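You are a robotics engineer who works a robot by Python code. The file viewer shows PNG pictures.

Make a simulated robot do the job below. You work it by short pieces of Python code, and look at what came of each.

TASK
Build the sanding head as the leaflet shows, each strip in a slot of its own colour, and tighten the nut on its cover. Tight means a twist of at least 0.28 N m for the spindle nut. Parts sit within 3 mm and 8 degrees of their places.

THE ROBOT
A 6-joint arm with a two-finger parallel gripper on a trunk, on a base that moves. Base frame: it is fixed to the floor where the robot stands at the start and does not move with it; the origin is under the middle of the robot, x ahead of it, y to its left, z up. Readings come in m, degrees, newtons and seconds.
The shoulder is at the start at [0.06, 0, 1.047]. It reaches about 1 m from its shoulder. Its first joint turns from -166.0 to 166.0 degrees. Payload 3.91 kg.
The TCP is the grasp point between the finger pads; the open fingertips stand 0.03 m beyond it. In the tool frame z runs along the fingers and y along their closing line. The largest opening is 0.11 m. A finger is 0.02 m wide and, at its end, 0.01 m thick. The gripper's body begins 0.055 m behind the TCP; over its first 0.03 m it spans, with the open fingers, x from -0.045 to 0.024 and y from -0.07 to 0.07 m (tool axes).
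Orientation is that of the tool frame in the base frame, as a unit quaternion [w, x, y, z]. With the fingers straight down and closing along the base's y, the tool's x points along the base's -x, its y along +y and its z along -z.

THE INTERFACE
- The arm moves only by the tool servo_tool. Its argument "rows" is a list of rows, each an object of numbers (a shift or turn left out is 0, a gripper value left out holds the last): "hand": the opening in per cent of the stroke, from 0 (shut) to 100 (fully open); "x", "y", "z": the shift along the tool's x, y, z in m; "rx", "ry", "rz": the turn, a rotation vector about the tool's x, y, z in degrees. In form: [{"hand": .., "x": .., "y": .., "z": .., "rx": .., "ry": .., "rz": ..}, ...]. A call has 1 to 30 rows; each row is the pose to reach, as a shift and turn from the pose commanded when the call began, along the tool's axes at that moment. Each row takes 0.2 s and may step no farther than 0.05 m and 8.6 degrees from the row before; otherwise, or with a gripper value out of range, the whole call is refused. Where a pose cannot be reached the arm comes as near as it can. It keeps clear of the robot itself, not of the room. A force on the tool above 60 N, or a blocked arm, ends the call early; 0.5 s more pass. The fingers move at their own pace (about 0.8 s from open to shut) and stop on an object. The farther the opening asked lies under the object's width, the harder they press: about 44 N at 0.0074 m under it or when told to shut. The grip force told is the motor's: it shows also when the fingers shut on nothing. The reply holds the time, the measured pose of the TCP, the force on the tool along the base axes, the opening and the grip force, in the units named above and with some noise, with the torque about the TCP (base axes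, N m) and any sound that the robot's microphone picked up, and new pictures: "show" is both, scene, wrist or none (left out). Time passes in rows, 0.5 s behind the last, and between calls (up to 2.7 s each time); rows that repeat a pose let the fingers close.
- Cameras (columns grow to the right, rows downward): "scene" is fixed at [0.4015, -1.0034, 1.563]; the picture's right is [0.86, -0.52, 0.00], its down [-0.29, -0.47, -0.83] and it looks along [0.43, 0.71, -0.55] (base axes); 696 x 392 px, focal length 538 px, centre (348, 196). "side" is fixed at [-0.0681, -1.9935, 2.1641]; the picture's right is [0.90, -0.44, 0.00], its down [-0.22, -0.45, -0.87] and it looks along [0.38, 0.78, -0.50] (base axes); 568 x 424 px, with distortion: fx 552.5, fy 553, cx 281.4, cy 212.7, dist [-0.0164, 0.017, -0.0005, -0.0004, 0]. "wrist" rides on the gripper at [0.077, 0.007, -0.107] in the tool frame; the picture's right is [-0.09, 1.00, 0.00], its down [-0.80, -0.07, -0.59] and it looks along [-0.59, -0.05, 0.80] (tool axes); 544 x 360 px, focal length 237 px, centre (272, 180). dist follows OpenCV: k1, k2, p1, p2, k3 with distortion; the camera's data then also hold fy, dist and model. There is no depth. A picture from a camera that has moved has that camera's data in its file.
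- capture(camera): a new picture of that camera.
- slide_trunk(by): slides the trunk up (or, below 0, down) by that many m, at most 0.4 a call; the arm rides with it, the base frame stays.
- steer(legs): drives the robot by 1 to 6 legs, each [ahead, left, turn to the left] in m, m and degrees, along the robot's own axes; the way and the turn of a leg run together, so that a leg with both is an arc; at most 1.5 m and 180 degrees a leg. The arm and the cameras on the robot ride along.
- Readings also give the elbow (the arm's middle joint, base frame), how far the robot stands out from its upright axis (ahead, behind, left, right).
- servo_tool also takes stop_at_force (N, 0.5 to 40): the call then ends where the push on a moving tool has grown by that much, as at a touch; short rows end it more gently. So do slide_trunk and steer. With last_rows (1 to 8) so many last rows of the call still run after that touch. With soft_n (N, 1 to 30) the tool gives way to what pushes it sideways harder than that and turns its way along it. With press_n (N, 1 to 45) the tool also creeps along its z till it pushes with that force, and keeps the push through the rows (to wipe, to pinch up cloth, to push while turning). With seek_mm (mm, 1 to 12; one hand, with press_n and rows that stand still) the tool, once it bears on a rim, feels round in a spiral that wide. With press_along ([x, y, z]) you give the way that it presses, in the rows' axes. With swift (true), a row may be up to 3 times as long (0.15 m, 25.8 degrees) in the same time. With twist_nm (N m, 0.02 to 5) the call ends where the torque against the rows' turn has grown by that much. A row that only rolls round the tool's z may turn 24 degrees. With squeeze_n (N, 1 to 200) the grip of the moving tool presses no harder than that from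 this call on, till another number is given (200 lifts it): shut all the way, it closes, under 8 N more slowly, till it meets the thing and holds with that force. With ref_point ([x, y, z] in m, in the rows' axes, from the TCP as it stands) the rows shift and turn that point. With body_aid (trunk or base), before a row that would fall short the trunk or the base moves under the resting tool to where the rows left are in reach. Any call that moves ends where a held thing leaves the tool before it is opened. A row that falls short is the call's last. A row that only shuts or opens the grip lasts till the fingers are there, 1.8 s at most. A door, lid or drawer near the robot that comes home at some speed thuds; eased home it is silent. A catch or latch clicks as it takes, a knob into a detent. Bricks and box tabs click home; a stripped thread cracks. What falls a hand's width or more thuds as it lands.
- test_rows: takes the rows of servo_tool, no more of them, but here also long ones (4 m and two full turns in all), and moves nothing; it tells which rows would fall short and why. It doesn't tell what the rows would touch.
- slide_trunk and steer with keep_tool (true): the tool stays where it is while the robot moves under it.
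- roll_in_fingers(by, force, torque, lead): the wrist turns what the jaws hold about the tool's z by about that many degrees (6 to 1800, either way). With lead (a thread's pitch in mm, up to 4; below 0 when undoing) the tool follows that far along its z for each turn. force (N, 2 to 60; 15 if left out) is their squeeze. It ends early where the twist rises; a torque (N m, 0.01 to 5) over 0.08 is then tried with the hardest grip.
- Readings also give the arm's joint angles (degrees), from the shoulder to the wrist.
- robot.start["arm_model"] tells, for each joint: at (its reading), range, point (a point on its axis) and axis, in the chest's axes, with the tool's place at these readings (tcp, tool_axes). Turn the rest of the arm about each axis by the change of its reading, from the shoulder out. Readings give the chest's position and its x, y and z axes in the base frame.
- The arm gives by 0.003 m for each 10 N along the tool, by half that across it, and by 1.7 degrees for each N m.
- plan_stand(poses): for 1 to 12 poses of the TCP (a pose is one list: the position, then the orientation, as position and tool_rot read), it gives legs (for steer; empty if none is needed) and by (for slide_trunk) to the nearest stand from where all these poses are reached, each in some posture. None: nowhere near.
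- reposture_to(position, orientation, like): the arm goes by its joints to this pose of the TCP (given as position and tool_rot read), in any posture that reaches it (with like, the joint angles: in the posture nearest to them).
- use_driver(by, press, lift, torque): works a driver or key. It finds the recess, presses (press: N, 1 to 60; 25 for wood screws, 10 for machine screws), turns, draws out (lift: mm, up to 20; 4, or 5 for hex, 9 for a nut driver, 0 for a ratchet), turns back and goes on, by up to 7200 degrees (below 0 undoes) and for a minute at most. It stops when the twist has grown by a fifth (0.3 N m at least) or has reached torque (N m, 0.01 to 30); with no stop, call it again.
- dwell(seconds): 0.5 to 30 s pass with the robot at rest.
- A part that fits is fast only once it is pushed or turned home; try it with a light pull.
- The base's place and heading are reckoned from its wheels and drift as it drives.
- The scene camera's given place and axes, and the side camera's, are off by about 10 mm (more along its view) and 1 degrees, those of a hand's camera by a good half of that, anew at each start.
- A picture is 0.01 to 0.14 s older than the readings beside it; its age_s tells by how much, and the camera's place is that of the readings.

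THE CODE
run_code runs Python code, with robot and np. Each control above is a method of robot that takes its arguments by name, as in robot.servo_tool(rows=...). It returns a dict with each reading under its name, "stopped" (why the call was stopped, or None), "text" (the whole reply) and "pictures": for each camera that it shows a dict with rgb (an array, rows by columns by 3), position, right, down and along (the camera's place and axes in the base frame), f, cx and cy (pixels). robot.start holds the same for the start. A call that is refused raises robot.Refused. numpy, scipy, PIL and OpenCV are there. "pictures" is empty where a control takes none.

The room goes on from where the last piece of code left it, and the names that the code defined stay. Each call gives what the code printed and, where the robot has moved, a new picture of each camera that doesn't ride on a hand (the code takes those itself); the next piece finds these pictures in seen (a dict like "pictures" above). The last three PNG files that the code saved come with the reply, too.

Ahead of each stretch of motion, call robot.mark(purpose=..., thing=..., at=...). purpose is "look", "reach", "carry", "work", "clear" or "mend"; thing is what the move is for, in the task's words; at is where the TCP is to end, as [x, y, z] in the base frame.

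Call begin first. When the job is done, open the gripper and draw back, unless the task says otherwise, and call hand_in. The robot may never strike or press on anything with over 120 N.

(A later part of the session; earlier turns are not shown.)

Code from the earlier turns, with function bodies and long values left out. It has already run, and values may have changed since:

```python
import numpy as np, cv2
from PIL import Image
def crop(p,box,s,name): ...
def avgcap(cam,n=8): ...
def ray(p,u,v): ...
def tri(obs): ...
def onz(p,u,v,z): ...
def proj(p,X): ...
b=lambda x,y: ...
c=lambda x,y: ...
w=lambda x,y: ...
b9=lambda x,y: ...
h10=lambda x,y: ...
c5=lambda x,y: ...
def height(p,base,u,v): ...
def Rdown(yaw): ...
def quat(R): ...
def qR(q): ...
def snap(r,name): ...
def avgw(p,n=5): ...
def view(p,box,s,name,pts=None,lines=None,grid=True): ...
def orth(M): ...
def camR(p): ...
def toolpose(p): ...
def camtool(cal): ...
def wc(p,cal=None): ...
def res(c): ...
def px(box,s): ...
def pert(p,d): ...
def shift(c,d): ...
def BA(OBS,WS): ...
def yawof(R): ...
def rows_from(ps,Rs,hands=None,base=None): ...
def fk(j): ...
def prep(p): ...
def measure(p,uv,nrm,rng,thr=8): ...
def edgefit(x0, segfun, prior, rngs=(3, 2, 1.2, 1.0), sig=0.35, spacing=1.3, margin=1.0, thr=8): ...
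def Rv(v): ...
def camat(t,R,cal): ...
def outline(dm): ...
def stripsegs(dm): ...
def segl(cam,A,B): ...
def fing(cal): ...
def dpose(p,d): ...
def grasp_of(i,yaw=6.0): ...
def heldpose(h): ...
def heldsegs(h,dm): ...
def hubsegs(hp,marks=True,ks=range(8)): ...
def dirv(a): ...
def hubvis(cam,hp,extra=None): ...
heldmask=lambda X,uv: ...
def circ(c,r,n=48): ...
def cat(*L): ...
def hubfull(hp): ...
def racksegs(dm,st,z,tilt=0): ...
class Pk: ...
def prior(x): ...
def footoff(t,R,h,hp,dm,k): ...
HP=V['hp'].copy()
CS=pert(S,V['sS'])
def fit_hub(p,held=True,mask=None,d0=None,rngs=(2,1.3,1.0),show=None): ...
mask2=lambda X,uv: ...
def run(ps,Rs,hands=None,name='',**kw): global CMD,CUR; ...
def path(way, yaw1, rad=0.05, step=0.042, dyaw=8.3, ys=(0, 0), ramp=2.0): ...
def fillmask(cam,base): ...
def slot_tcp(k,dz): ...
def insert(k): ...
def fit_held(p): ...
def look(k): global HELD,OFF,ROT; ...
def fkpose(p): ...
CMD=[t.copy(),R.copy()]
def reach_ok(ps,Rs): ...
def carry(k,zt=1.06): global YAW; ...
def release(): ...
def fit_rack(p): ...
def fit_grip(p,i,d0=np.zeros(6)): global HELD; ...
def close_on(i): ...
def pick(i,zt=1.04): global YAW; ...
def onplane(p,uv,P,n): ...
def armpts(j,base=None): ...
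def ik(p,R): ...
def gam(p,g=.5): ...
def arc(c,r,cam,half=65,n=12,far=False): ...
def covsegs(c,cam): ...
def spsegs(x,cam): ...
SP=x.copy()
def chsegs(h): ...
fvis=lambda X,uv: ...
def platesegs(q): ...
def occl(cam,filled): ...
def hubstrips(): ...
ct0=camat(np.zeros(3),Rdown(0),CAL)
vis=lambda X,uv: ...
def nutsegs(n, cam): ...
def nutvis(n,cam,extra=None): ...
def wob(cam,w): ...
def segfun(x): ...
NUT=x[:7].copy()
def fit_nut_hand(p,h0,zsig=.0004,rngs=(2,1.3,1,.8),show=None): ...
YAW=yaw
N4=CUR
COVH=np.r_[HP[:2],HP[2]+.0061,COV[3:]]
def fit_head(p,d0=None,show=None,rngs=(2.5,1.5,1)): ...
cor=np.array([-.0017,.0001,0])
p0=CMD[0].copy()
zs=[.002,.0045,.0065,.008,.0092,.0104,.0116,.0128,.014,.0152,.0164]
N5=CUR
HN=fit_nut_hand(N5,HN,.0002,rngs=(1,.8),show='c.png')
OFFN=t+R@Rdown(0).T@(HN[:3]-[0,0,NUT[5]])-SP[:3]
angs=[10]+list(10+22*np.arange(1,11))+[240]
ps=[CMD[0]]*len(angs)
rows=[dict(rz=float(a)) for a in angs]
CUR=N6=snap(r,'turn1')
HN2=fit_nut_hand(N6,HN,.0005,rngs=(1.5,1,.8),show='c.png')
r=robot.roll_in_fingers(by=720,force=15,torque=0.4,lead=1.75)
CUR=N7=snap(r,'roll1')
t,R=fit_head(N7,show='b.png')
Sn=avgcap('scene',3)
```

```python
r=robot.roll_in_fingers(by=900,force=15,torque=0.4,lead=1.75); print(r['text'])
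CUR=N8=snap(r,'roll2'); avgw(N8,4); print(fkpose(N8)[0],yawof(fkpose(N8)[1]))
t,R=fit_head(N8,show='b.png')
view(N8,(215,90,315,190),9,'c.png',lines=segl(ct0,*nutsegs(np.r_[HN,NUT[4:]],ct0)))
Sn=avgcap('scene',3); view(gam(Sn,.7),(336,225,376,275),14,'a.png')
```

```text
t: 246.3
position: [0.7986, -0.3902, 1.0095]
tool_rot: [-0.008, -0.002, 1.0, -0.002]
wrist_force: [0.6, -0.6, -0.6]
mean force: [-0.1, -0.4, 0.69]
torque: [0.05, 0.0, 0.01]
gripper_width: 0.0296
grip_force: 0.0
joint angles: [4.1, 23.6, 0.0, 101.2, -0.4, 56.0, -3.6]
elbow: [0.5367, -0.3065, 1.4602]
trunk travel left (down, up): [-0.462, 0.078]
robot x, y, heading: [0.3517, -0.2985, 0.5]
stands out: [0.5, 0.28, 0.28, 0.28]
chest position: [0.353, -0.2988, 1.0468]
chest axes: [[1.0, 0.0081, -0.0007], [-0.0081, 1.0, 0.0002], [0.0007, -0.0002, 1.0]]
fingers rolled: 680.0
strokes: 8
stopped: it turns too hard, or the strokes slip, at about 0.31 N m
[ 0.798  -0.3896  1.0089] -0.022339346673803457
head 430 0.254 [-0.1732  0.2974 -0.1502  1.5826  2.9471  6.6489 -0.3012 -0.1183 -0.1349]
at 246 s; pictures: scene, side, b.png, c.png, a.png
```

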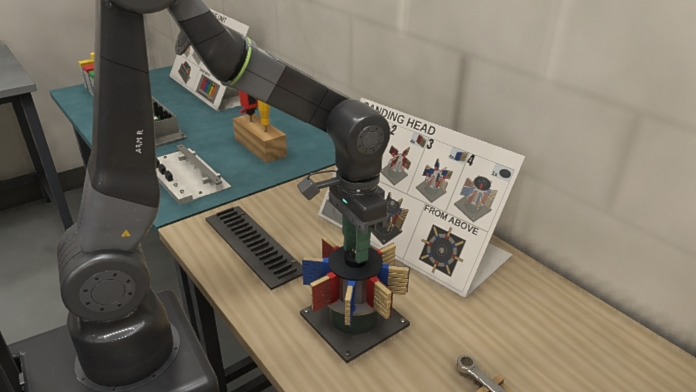

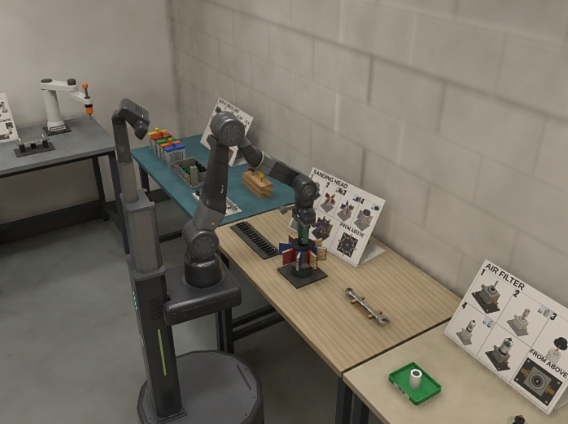

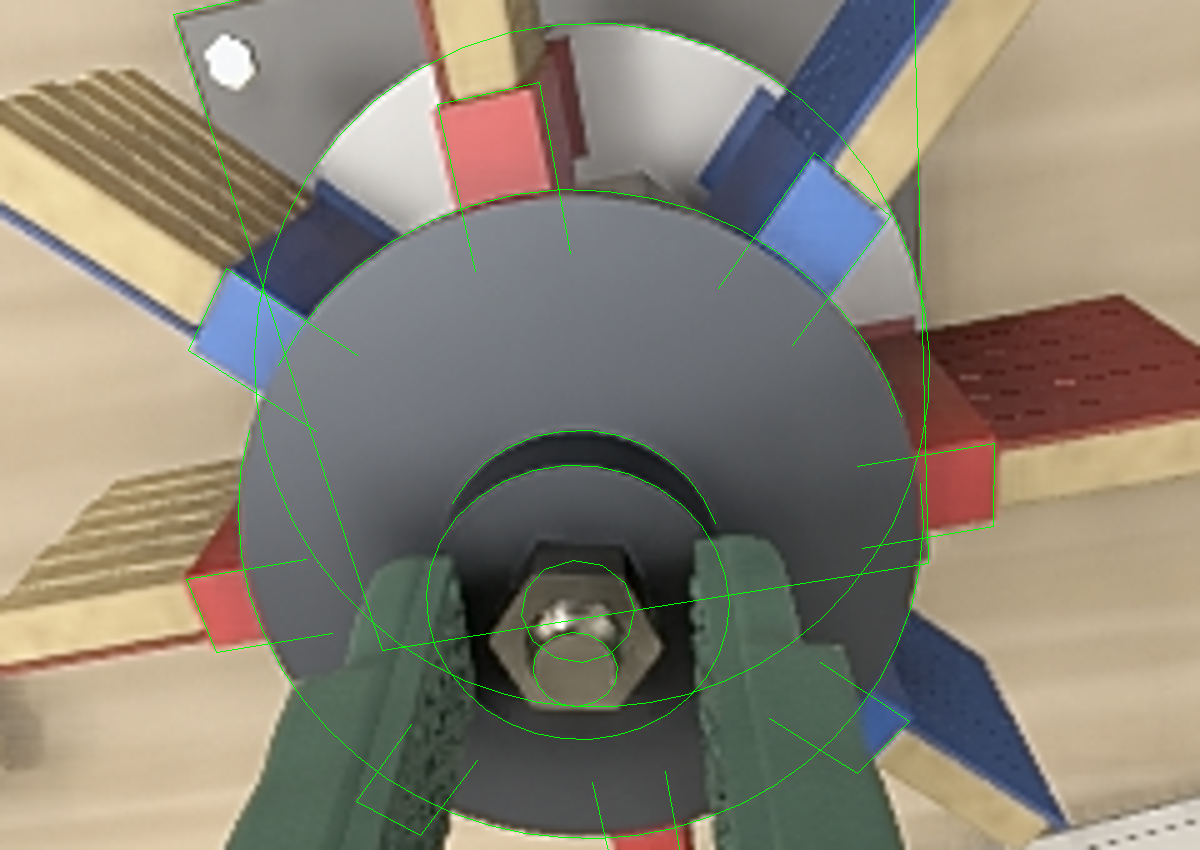

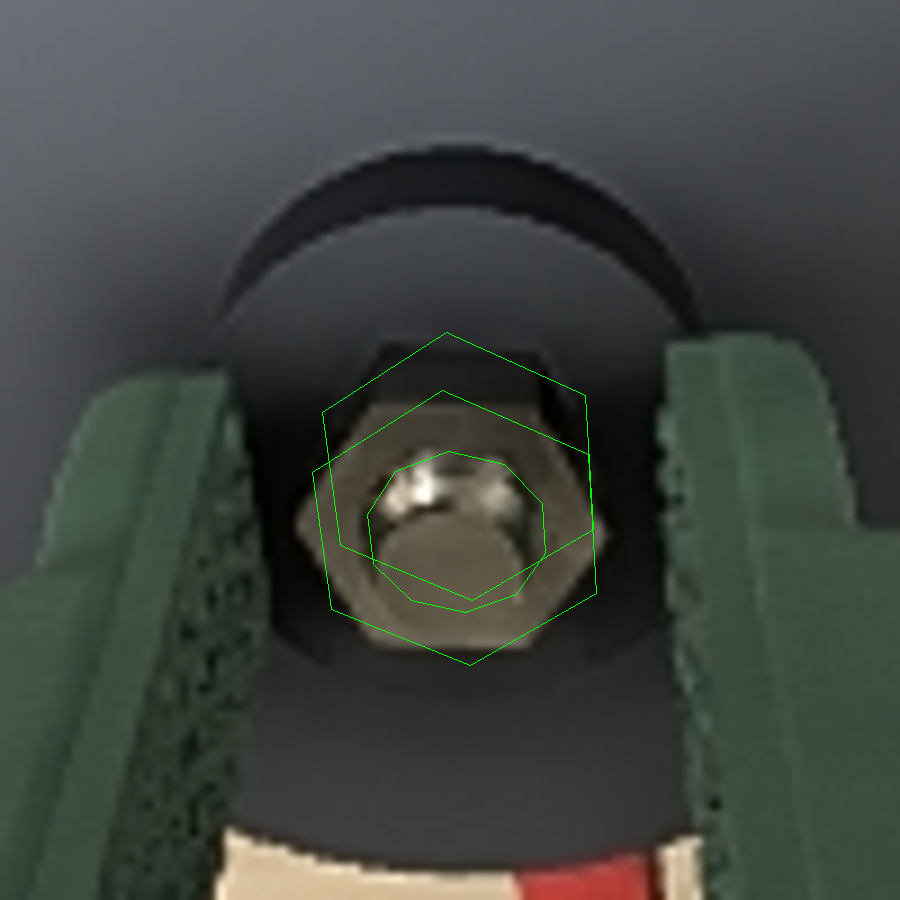

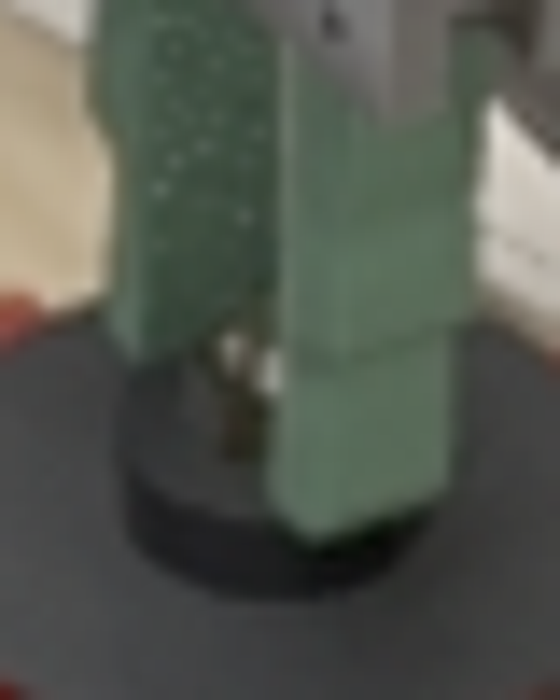

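```python
def fit_nut_world(p,ang0,show=None):
    t,R=p['pose']; pg=gam(p,.7)
    h0=np.r_[Rdown(0)@R.T@(np.r_[HP[:2],HP[2]+.0191+NUT[5]]-t),np.radians(ang0)]
    sp=Rdown(0)@R.T@(SP[:3]-t)
    def segs(x):
        A,B=nutsegs(np.r_[x[:4],NUT[4:]],ct0); return A[:12],B[:12]
    ex=lambda X,uv:np.abs(X[:,1])<.008 if p['r']['gripper_width']<.023 else np.ones(len(X),bool)
    sf=lambda x:[(pg,ct0,*segs(x),nutvis(np.r_[x[:4],NUT[4:]],ct0,ex)),(pg,ct0,*arc(np.r_[x[:2],sp[2]],SP[3],ct0,80,8),None)]
    x,sd,info=edgefit(h0,sf,lambda x:(x-h0)/[.002,.002,.003,.2],rngs=(2,1.3,1,.8),margin=.7,thr=4)
    top=(t+R@Rdown(0).T@x[:3]); print('nut',info['n'],round(info['mad'],3),'in hand',x[:3]*1000,'rel angle',np.degrees(x[3]),'world angle',np.degrees(x[3])+yawof(R),'bottom over hub top',(top[2]-NUT[5]-HP[2])*1000)
    if show: view(pg,(215,90,315,190),9,show,lines=sum([segl(*q[1:4]) for q in sf(x)],[]))
    return x
x7=fit_nut_world(N7,0,'a.png'); x8=fit_nut_world(N8,-33,'b.png')
```

```text
nut 108 0.155 in hand [ -0.1451   0.3131 -24.3131] rel angle 0.13111567838854457 world angle -145.05316169652187 bottom over hub top 20.58847767065486
nut 122 0.161 in hand [ -0.6633  -0.3002 -21.9421] rel angle -36.69509128165464 world angle -36.33506735299188 bottom over hub top 20.045770790367513
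at 246 s; pictures: a.png, b.png
```

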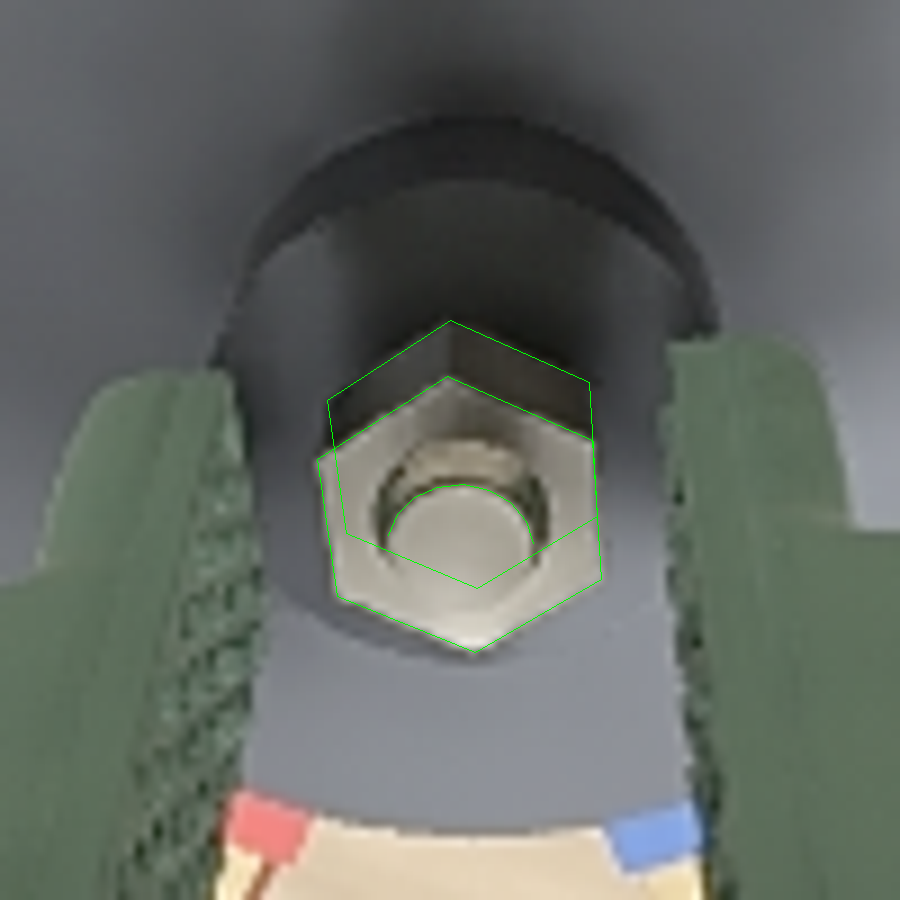

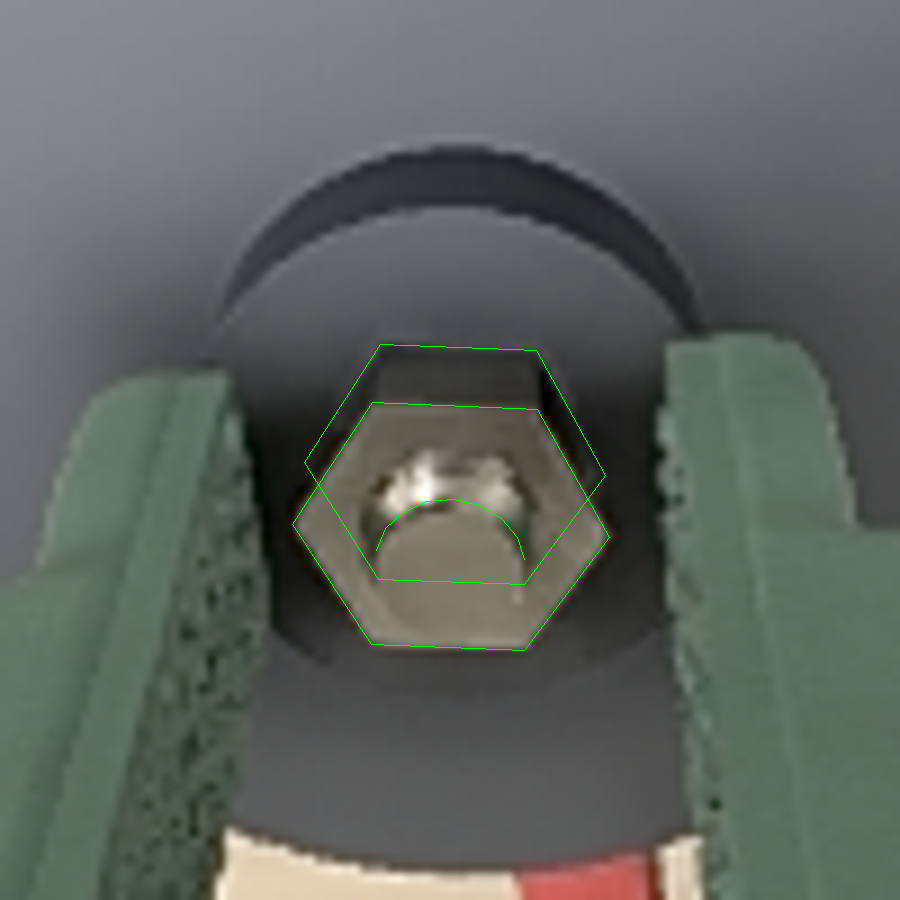

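```python
robot.mark(purpose='work',thing='spindle nut',at=[float(HP[0]),float(HP[1]),1.008])
a=-(np.degrees(x8[3])+60)
rows=[dict(rz=float(a*f),z=.0007*f,y=-.0003*f) for f in (.33,.68,1)]; rows.append(dict(rows[-1],hand=0))
r=robot.servo_tool(rows=rows,squeeze_n=200,show='wrist'); print(r['text'])
CUR=N9=snap(r,'regrip'); avgw(N9,3); fit_head(N9); x9=fit_nut_world(N9,0,'a.png')
assert r['gripper_width']<.0187 and r['grip_force']>38
r=robot.servo_tool(rows=[dict(rz=1.2*i) for i in range(1,16)],twist_nm=0.4,show='wrist'); print(r['text'])
CUR=N10=snap(r,'twist'); avgw(N10,3); fit_head(N10); x10=fit_nut_world(N10,3,'b.png')
```

```text
t: 248.0
position: [0.7989, -0.3906, 1.0087]
tool_rot: [-0.009, -0.204, 0.979, -0.003]
wrist_force: [-0.6, 1.5, 0.1]
torque: [-0.17, -0.08, -0.03]
gripper_width: 0.018
grip_force: 44.0
joint angles: [4.1, 23.6, 0.0, 101.4, -0.6, 55.8, -26.8]
elbow: [0.5367, -0.3065, 1.4602]
joints allow a turn about the tool's z of: [200.0, -140.0]
trunk travel left (down, up): [-0.462, 0.078]
robot x, y, heading: [0.3517, -0.2985, 0.5]
stands out: [0.499, 0.28, 0.28, 0.28]
chest position: [0.353, -0.2988, 1.0468]
chest axes: [[1.0, 0.008, -0.0007], [-0.008, 1.0, 0.0001], [0.0007, -0.0001, 1.0]]
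head 424 0.225 [-0.2207  0.7574  0.8595 -3.1503  1.436   3.4602 -0.2351  0.0315  0.8554]
nut 75 0.301 in hand [  1.4019  -0.0839 -23.4388] rel angle -0.2719453163822179 world angle 23.217709145334485 bottom over hub top 18.779895973740967
t: 249.1
position: [0.7991, -0.3905, 1.0087]
tool_rot: [-0.009, -0.194, 0.981, -0.002]
wrist_force: [-0.3, -1.5, 1.5]
torque: [0.06, -0.05, -0.02]
gripper_width: 0.0182
grip_force: 44.1
joint angles: [4.1, 23.7, 0.0, 101.3, -0.6, 56.0, -25.7]
elbow: [0.5388, -0.3067, 1.4621]
joints allow a turn about the tool's z of: [190.0, -140.0]
trunk travel left (down, up): [-0.462, 0.078]
robot x, y, heading: [0.3517, -0.2985, 0.5]
stands out: [0.5, 0.28, 0.28, 0.28]
chest position: [0.353, -0.2989, 1.0468]
chest axes: [[1.0, 0.0079, -0.0007], [-0.0079, 1.0, 0.0003], [0.0007, -0.0002, 1.0]]
stopped in row 3: the torque grew by the amount asked; the commanded pose is now the measured one
head 425 0.218 [ 0.0766  0.8649  0.9436 -2.7045  1.3397  1.3185 -0.2662  0.1085  0.8651]
nut 75 0.16 in hand [  0.2641   0.0477 -21.6244] rel angle 1.2259277736259135 world angle 23.492661302224846 bottom over hub top 20.489032399648387
at 249 s; pictures: scene, side, a.png, b.png
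```

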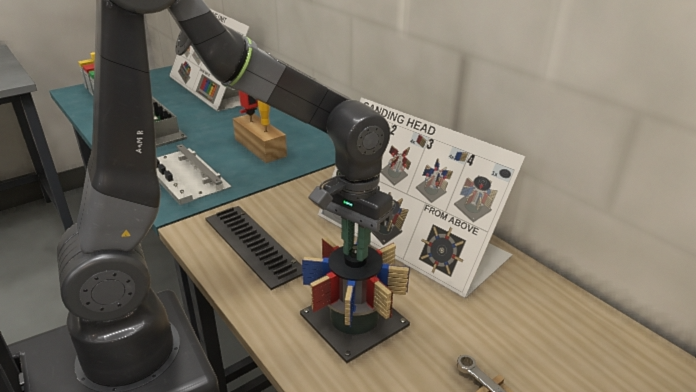

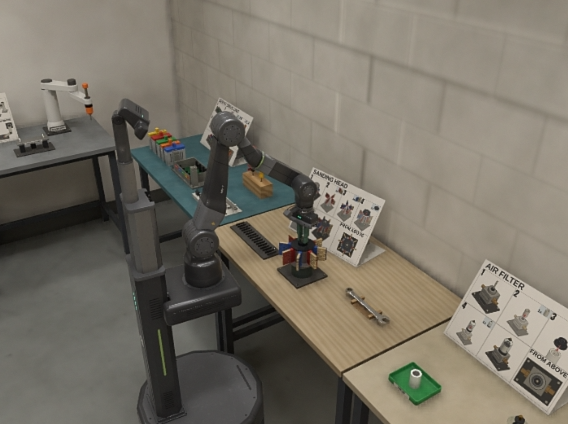

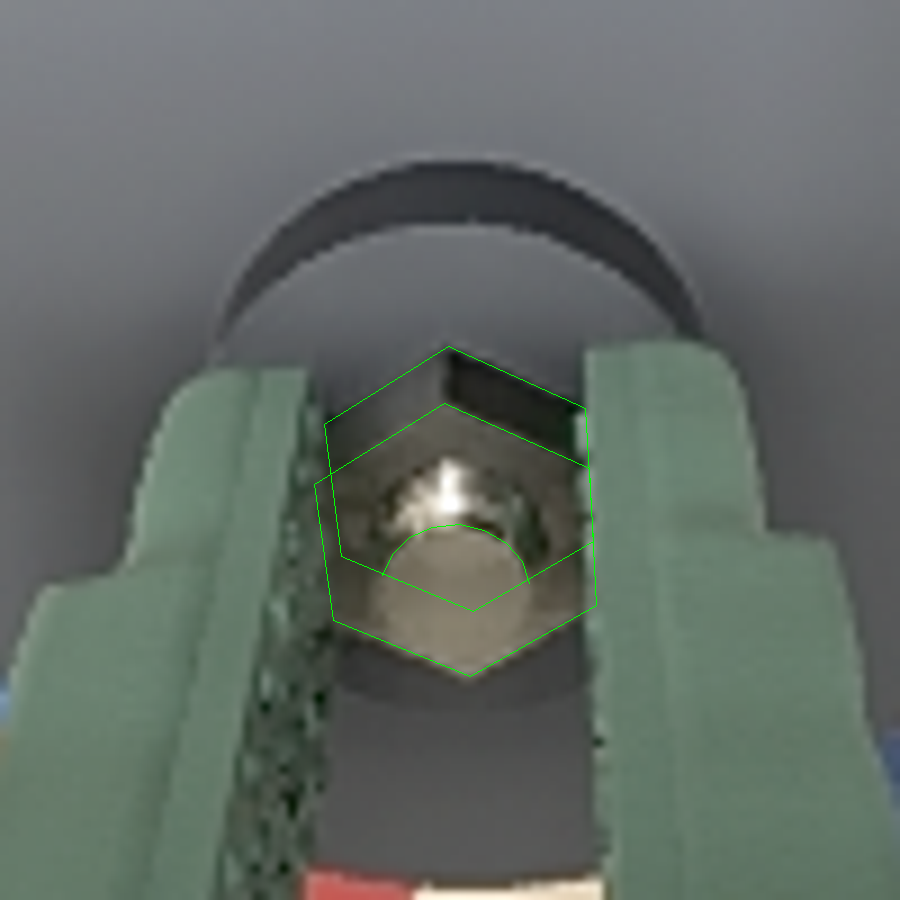

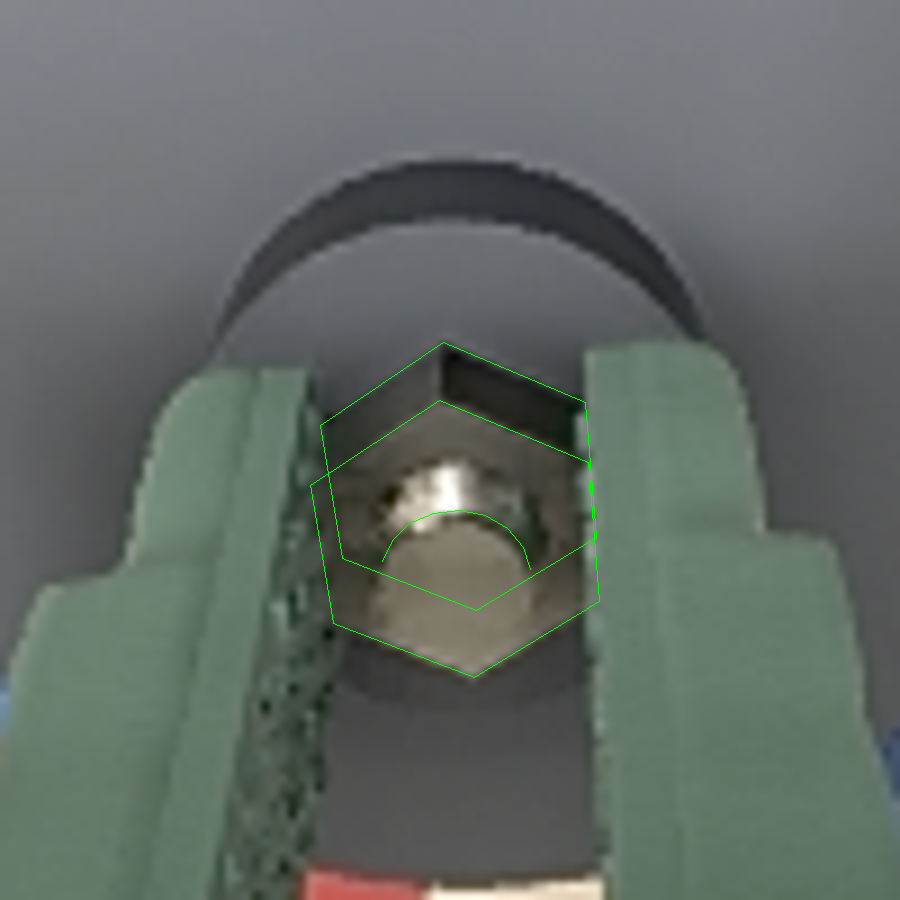

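```python
r=robot.servo_tool(rows=[dict(rz=0.6),dict(rz=1.2),dict(rz=1.5)],show='wrist'); print(r['text'])
CUR=N11=snap(r,'hold'); avgw(N11,3); fit_head(N11); x11=fit_nut_world(N11,2,'b.png')
```

```text
t: 249.9
position: [0.7992, -0.3905, 1.0087]
tool_rot: [-0.009, -0.189, 0.982, -0.002]
wrist_force: [0.4, -1.3, 0.4]
torque: [-0.02, -0.02, 0.52]
gripper_width: 0.0182
grip_force: 43.6
joint angles: [4.1, 23.7, 0.0, 101.3, -0.6, 56.0, -25.1]
elbow: [0.5388, -0.3067, 1.4621]
joints allow a turn about the tool's z of: [190.0, -140.0]
trunk travel left (down, up): [-0.462, 0.078]
robot x, y, heading: [0.3518, -0.2985, 0.5]
stands out: [0.5, 0.28, 0.28, 0.28]
chest position: [0.3532, -0.299, 1.0467]
chest axes: [[1.0, 0.008, -0.0009], [-0.008, 1.0, 0.0004], [0.0009, -0.0003, 1.0]]
head 423 0.231 [ 0.0566  0.8343  0.9651 -2.6689  1.3721  6.0355 -0.3014  0.0662  0.9098]
nut 75 0.165 in hand [  0.2651   0.0335 -21.6542] rel angle 1.7240287385794875 world angle 23.66095062648056 bottom over hub top 20.48071324131051
at 250 s; pictures: scene, side, b.png
```

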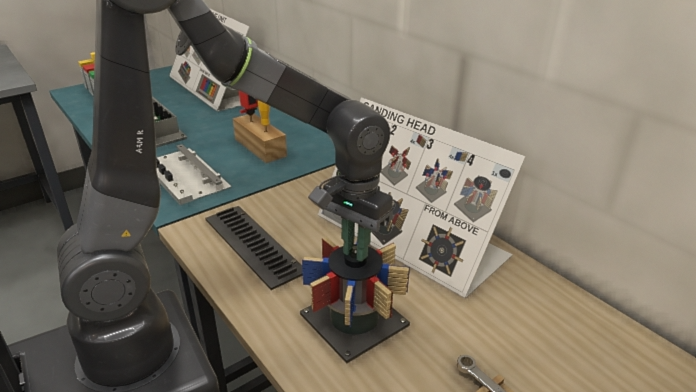

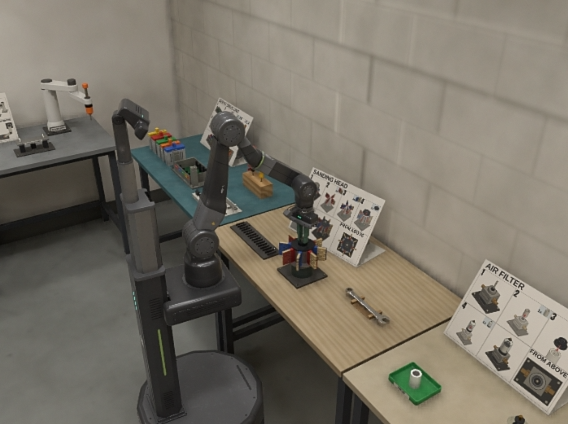

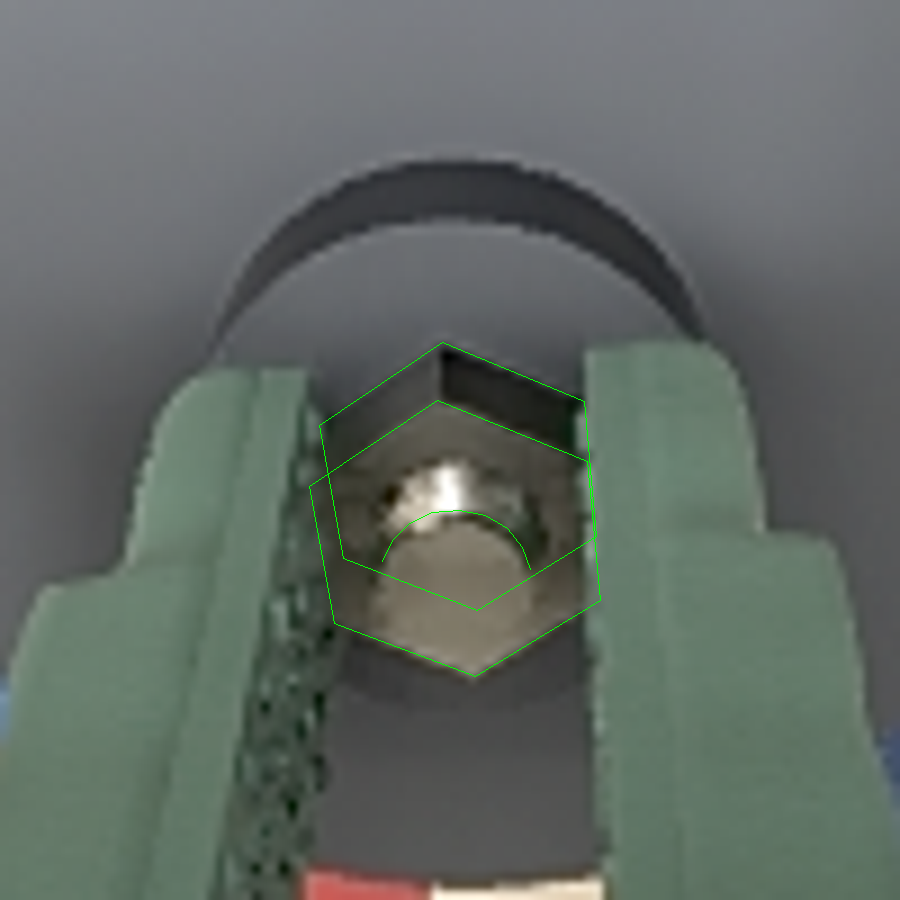

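```python
t,R=fkpose(N11); CMD=[t.copy(),R.copy()]; YAW=yawof(R)
end=t+[-.07,-.03,.13]
robot.mark(purpose='clear',thing='spindle nut',at=end.tolist())
r=run([CMD[0]],[CMD[1]],[40],'opennut'); assert r['gripper_width']>.035
ps,Rs=path([t+[0,0,.07],end],YAW,rad=.04,step=.036)
r=run(ps,Rs,[100]*len(ps),'back')
F=CUR; avgw(F,5); Sn=avgcap('scene',6)
view(F,(150,20,380,205),5,'a.png')
view(gam(Sn,.75),(295,220,420,345),8,'b.png')
nw=np.r_[HP[:2],HP[2]+.0191+NUT[5],np.radians(23.6),NUT[4:]]
im=Image.new('RGB',(1440,660)); Sg=gam(Sn,.6)
im.paste(view(Sg,(326,235,386,290),12,None),(0,0)); im.paste(view(Sg,(326,235,386,290),12,None,lines=segl(CS,*cat(nutsegs(nw,CS),covsegs(COVH,CS),hubstrips()))),(720,0)); im.save('c.png')
```

```text
opennut t 250.6 | stop None | pos [ 0.7974 -0.3894  1.008 ] err [0.2 0.7 0. ] [-0.02 -0.01 -0.9 ] F [0.1, 0.1, 0.0] T [0.0, 0.0, -0.01] w 0.0439 0.0 j [4.0, 23.7, 0.0, 101.3, -0.6, 56.0, -24.1] trunk 0.078
{'mean force': [0.15, -0.85, 0.0]}
back t 252.5 | stop None | pos [ 0.7282 -0.4194  1.1376] err [ 1.   0.7 -0.4] [ 0.05 -0.02 -0.94] F [-0.5, -0.3, 0.0] T [0.01, 0.01, -0.01] w 0.11 0.1 j [10.3, 6.0, 0.0, 98.1, 0.0, 75.9, -30.7] trunk 0.078
at 252 s; pictures: scene, side, a.png, b.png, c.png
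```

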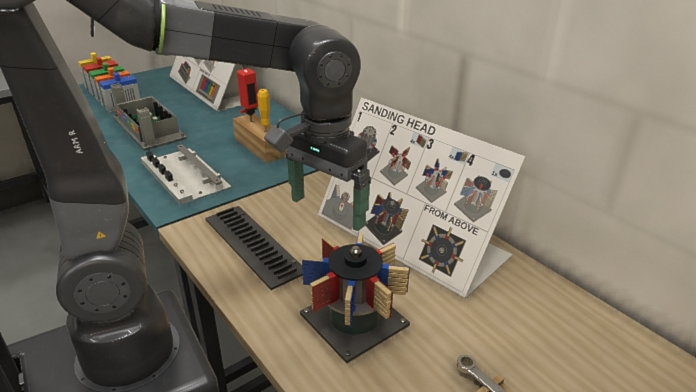

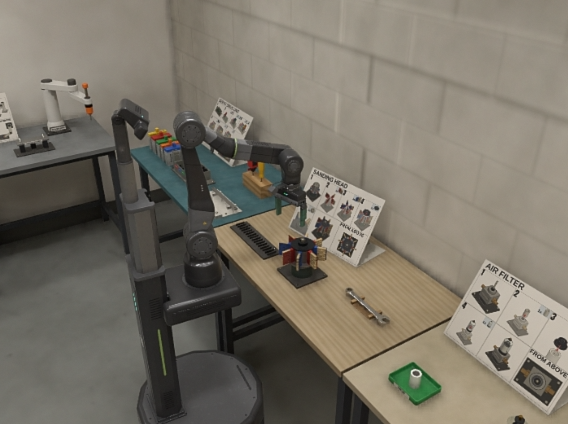

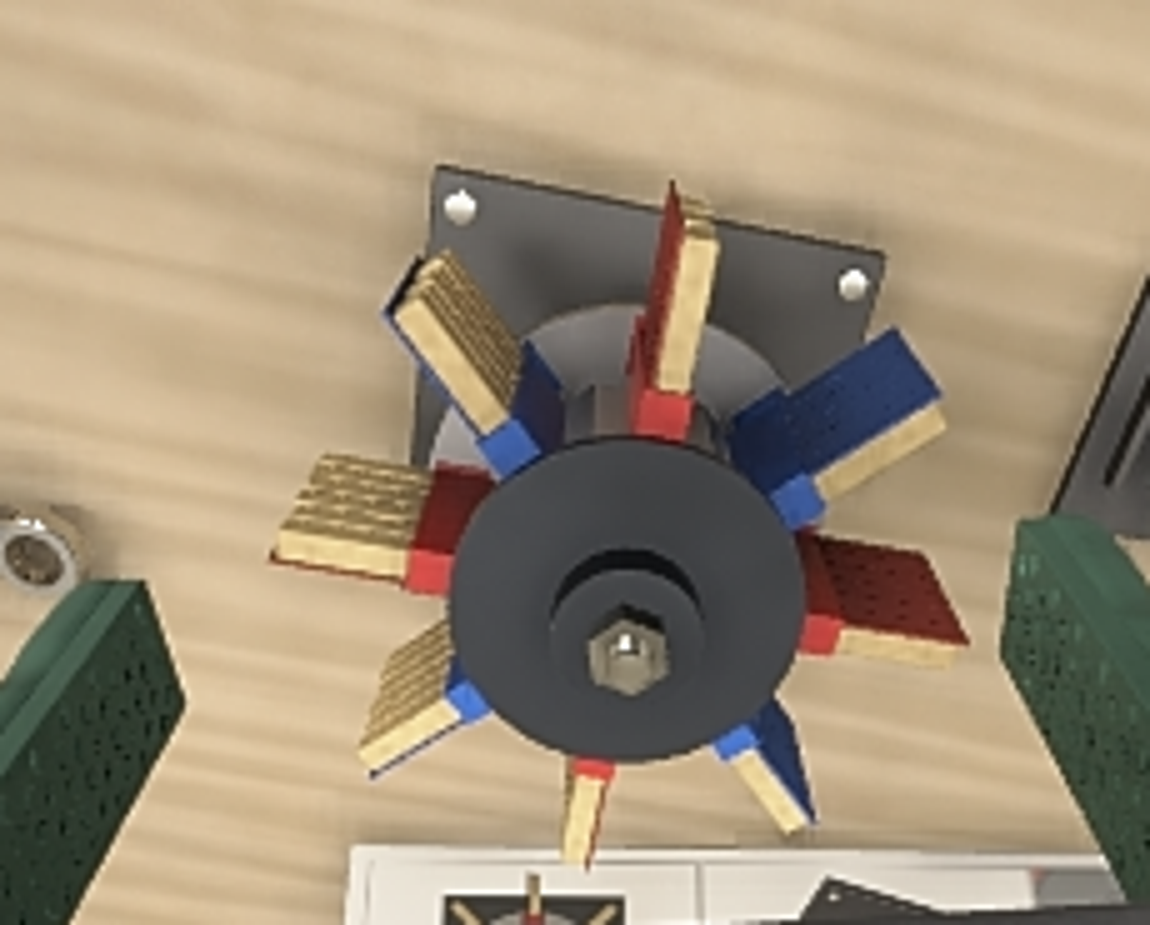

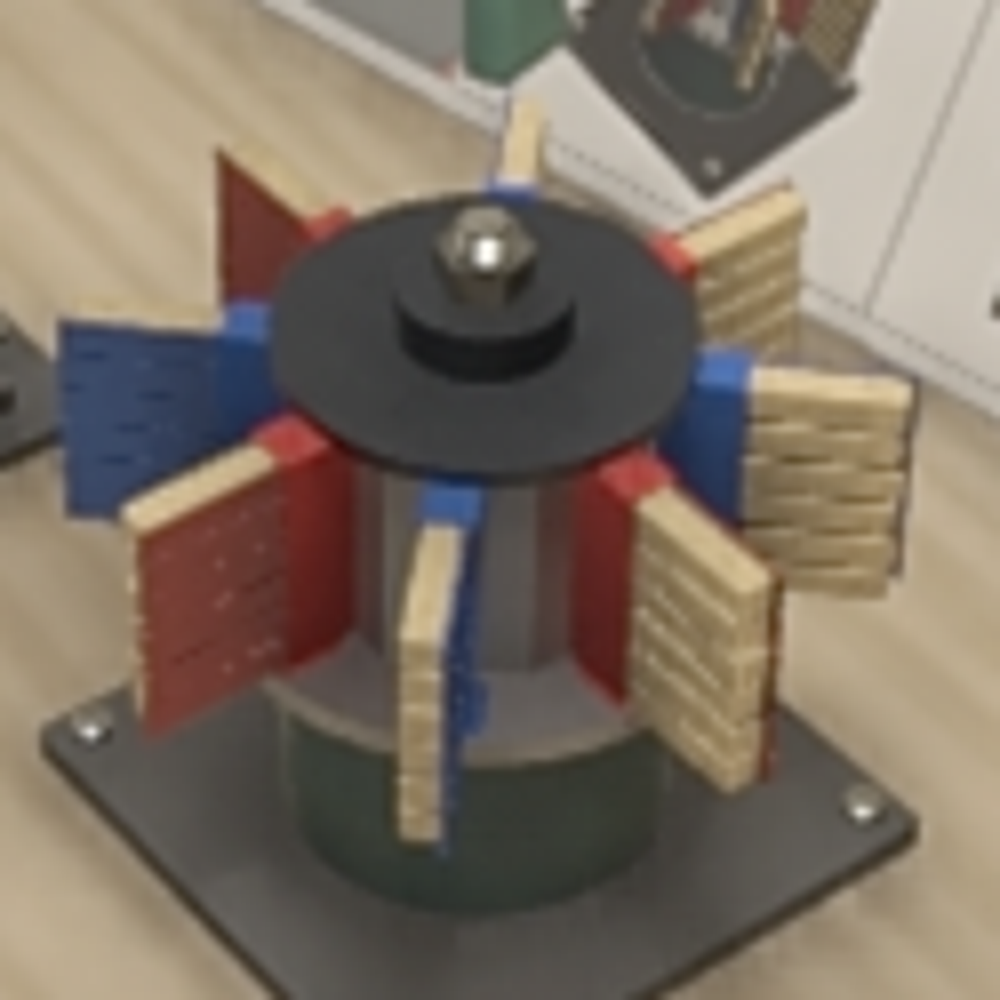

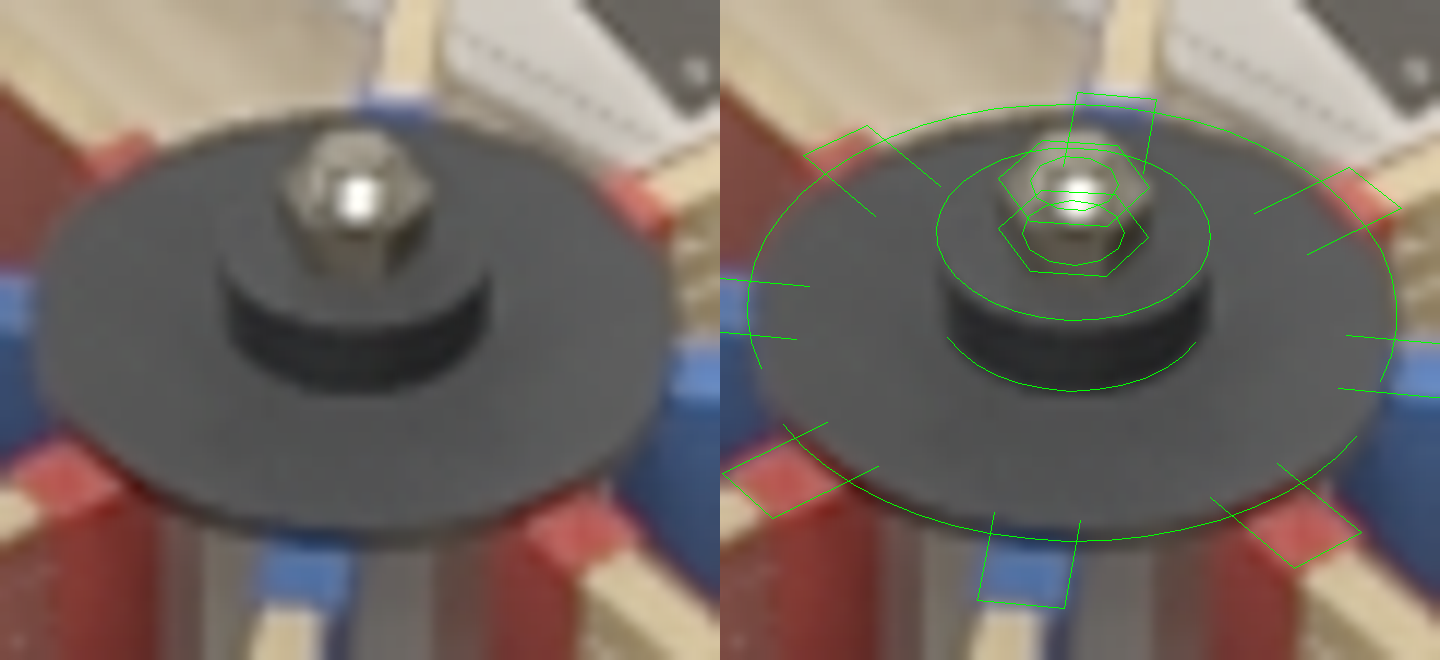

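Request:
hand_in()

```text
Handed in.
```

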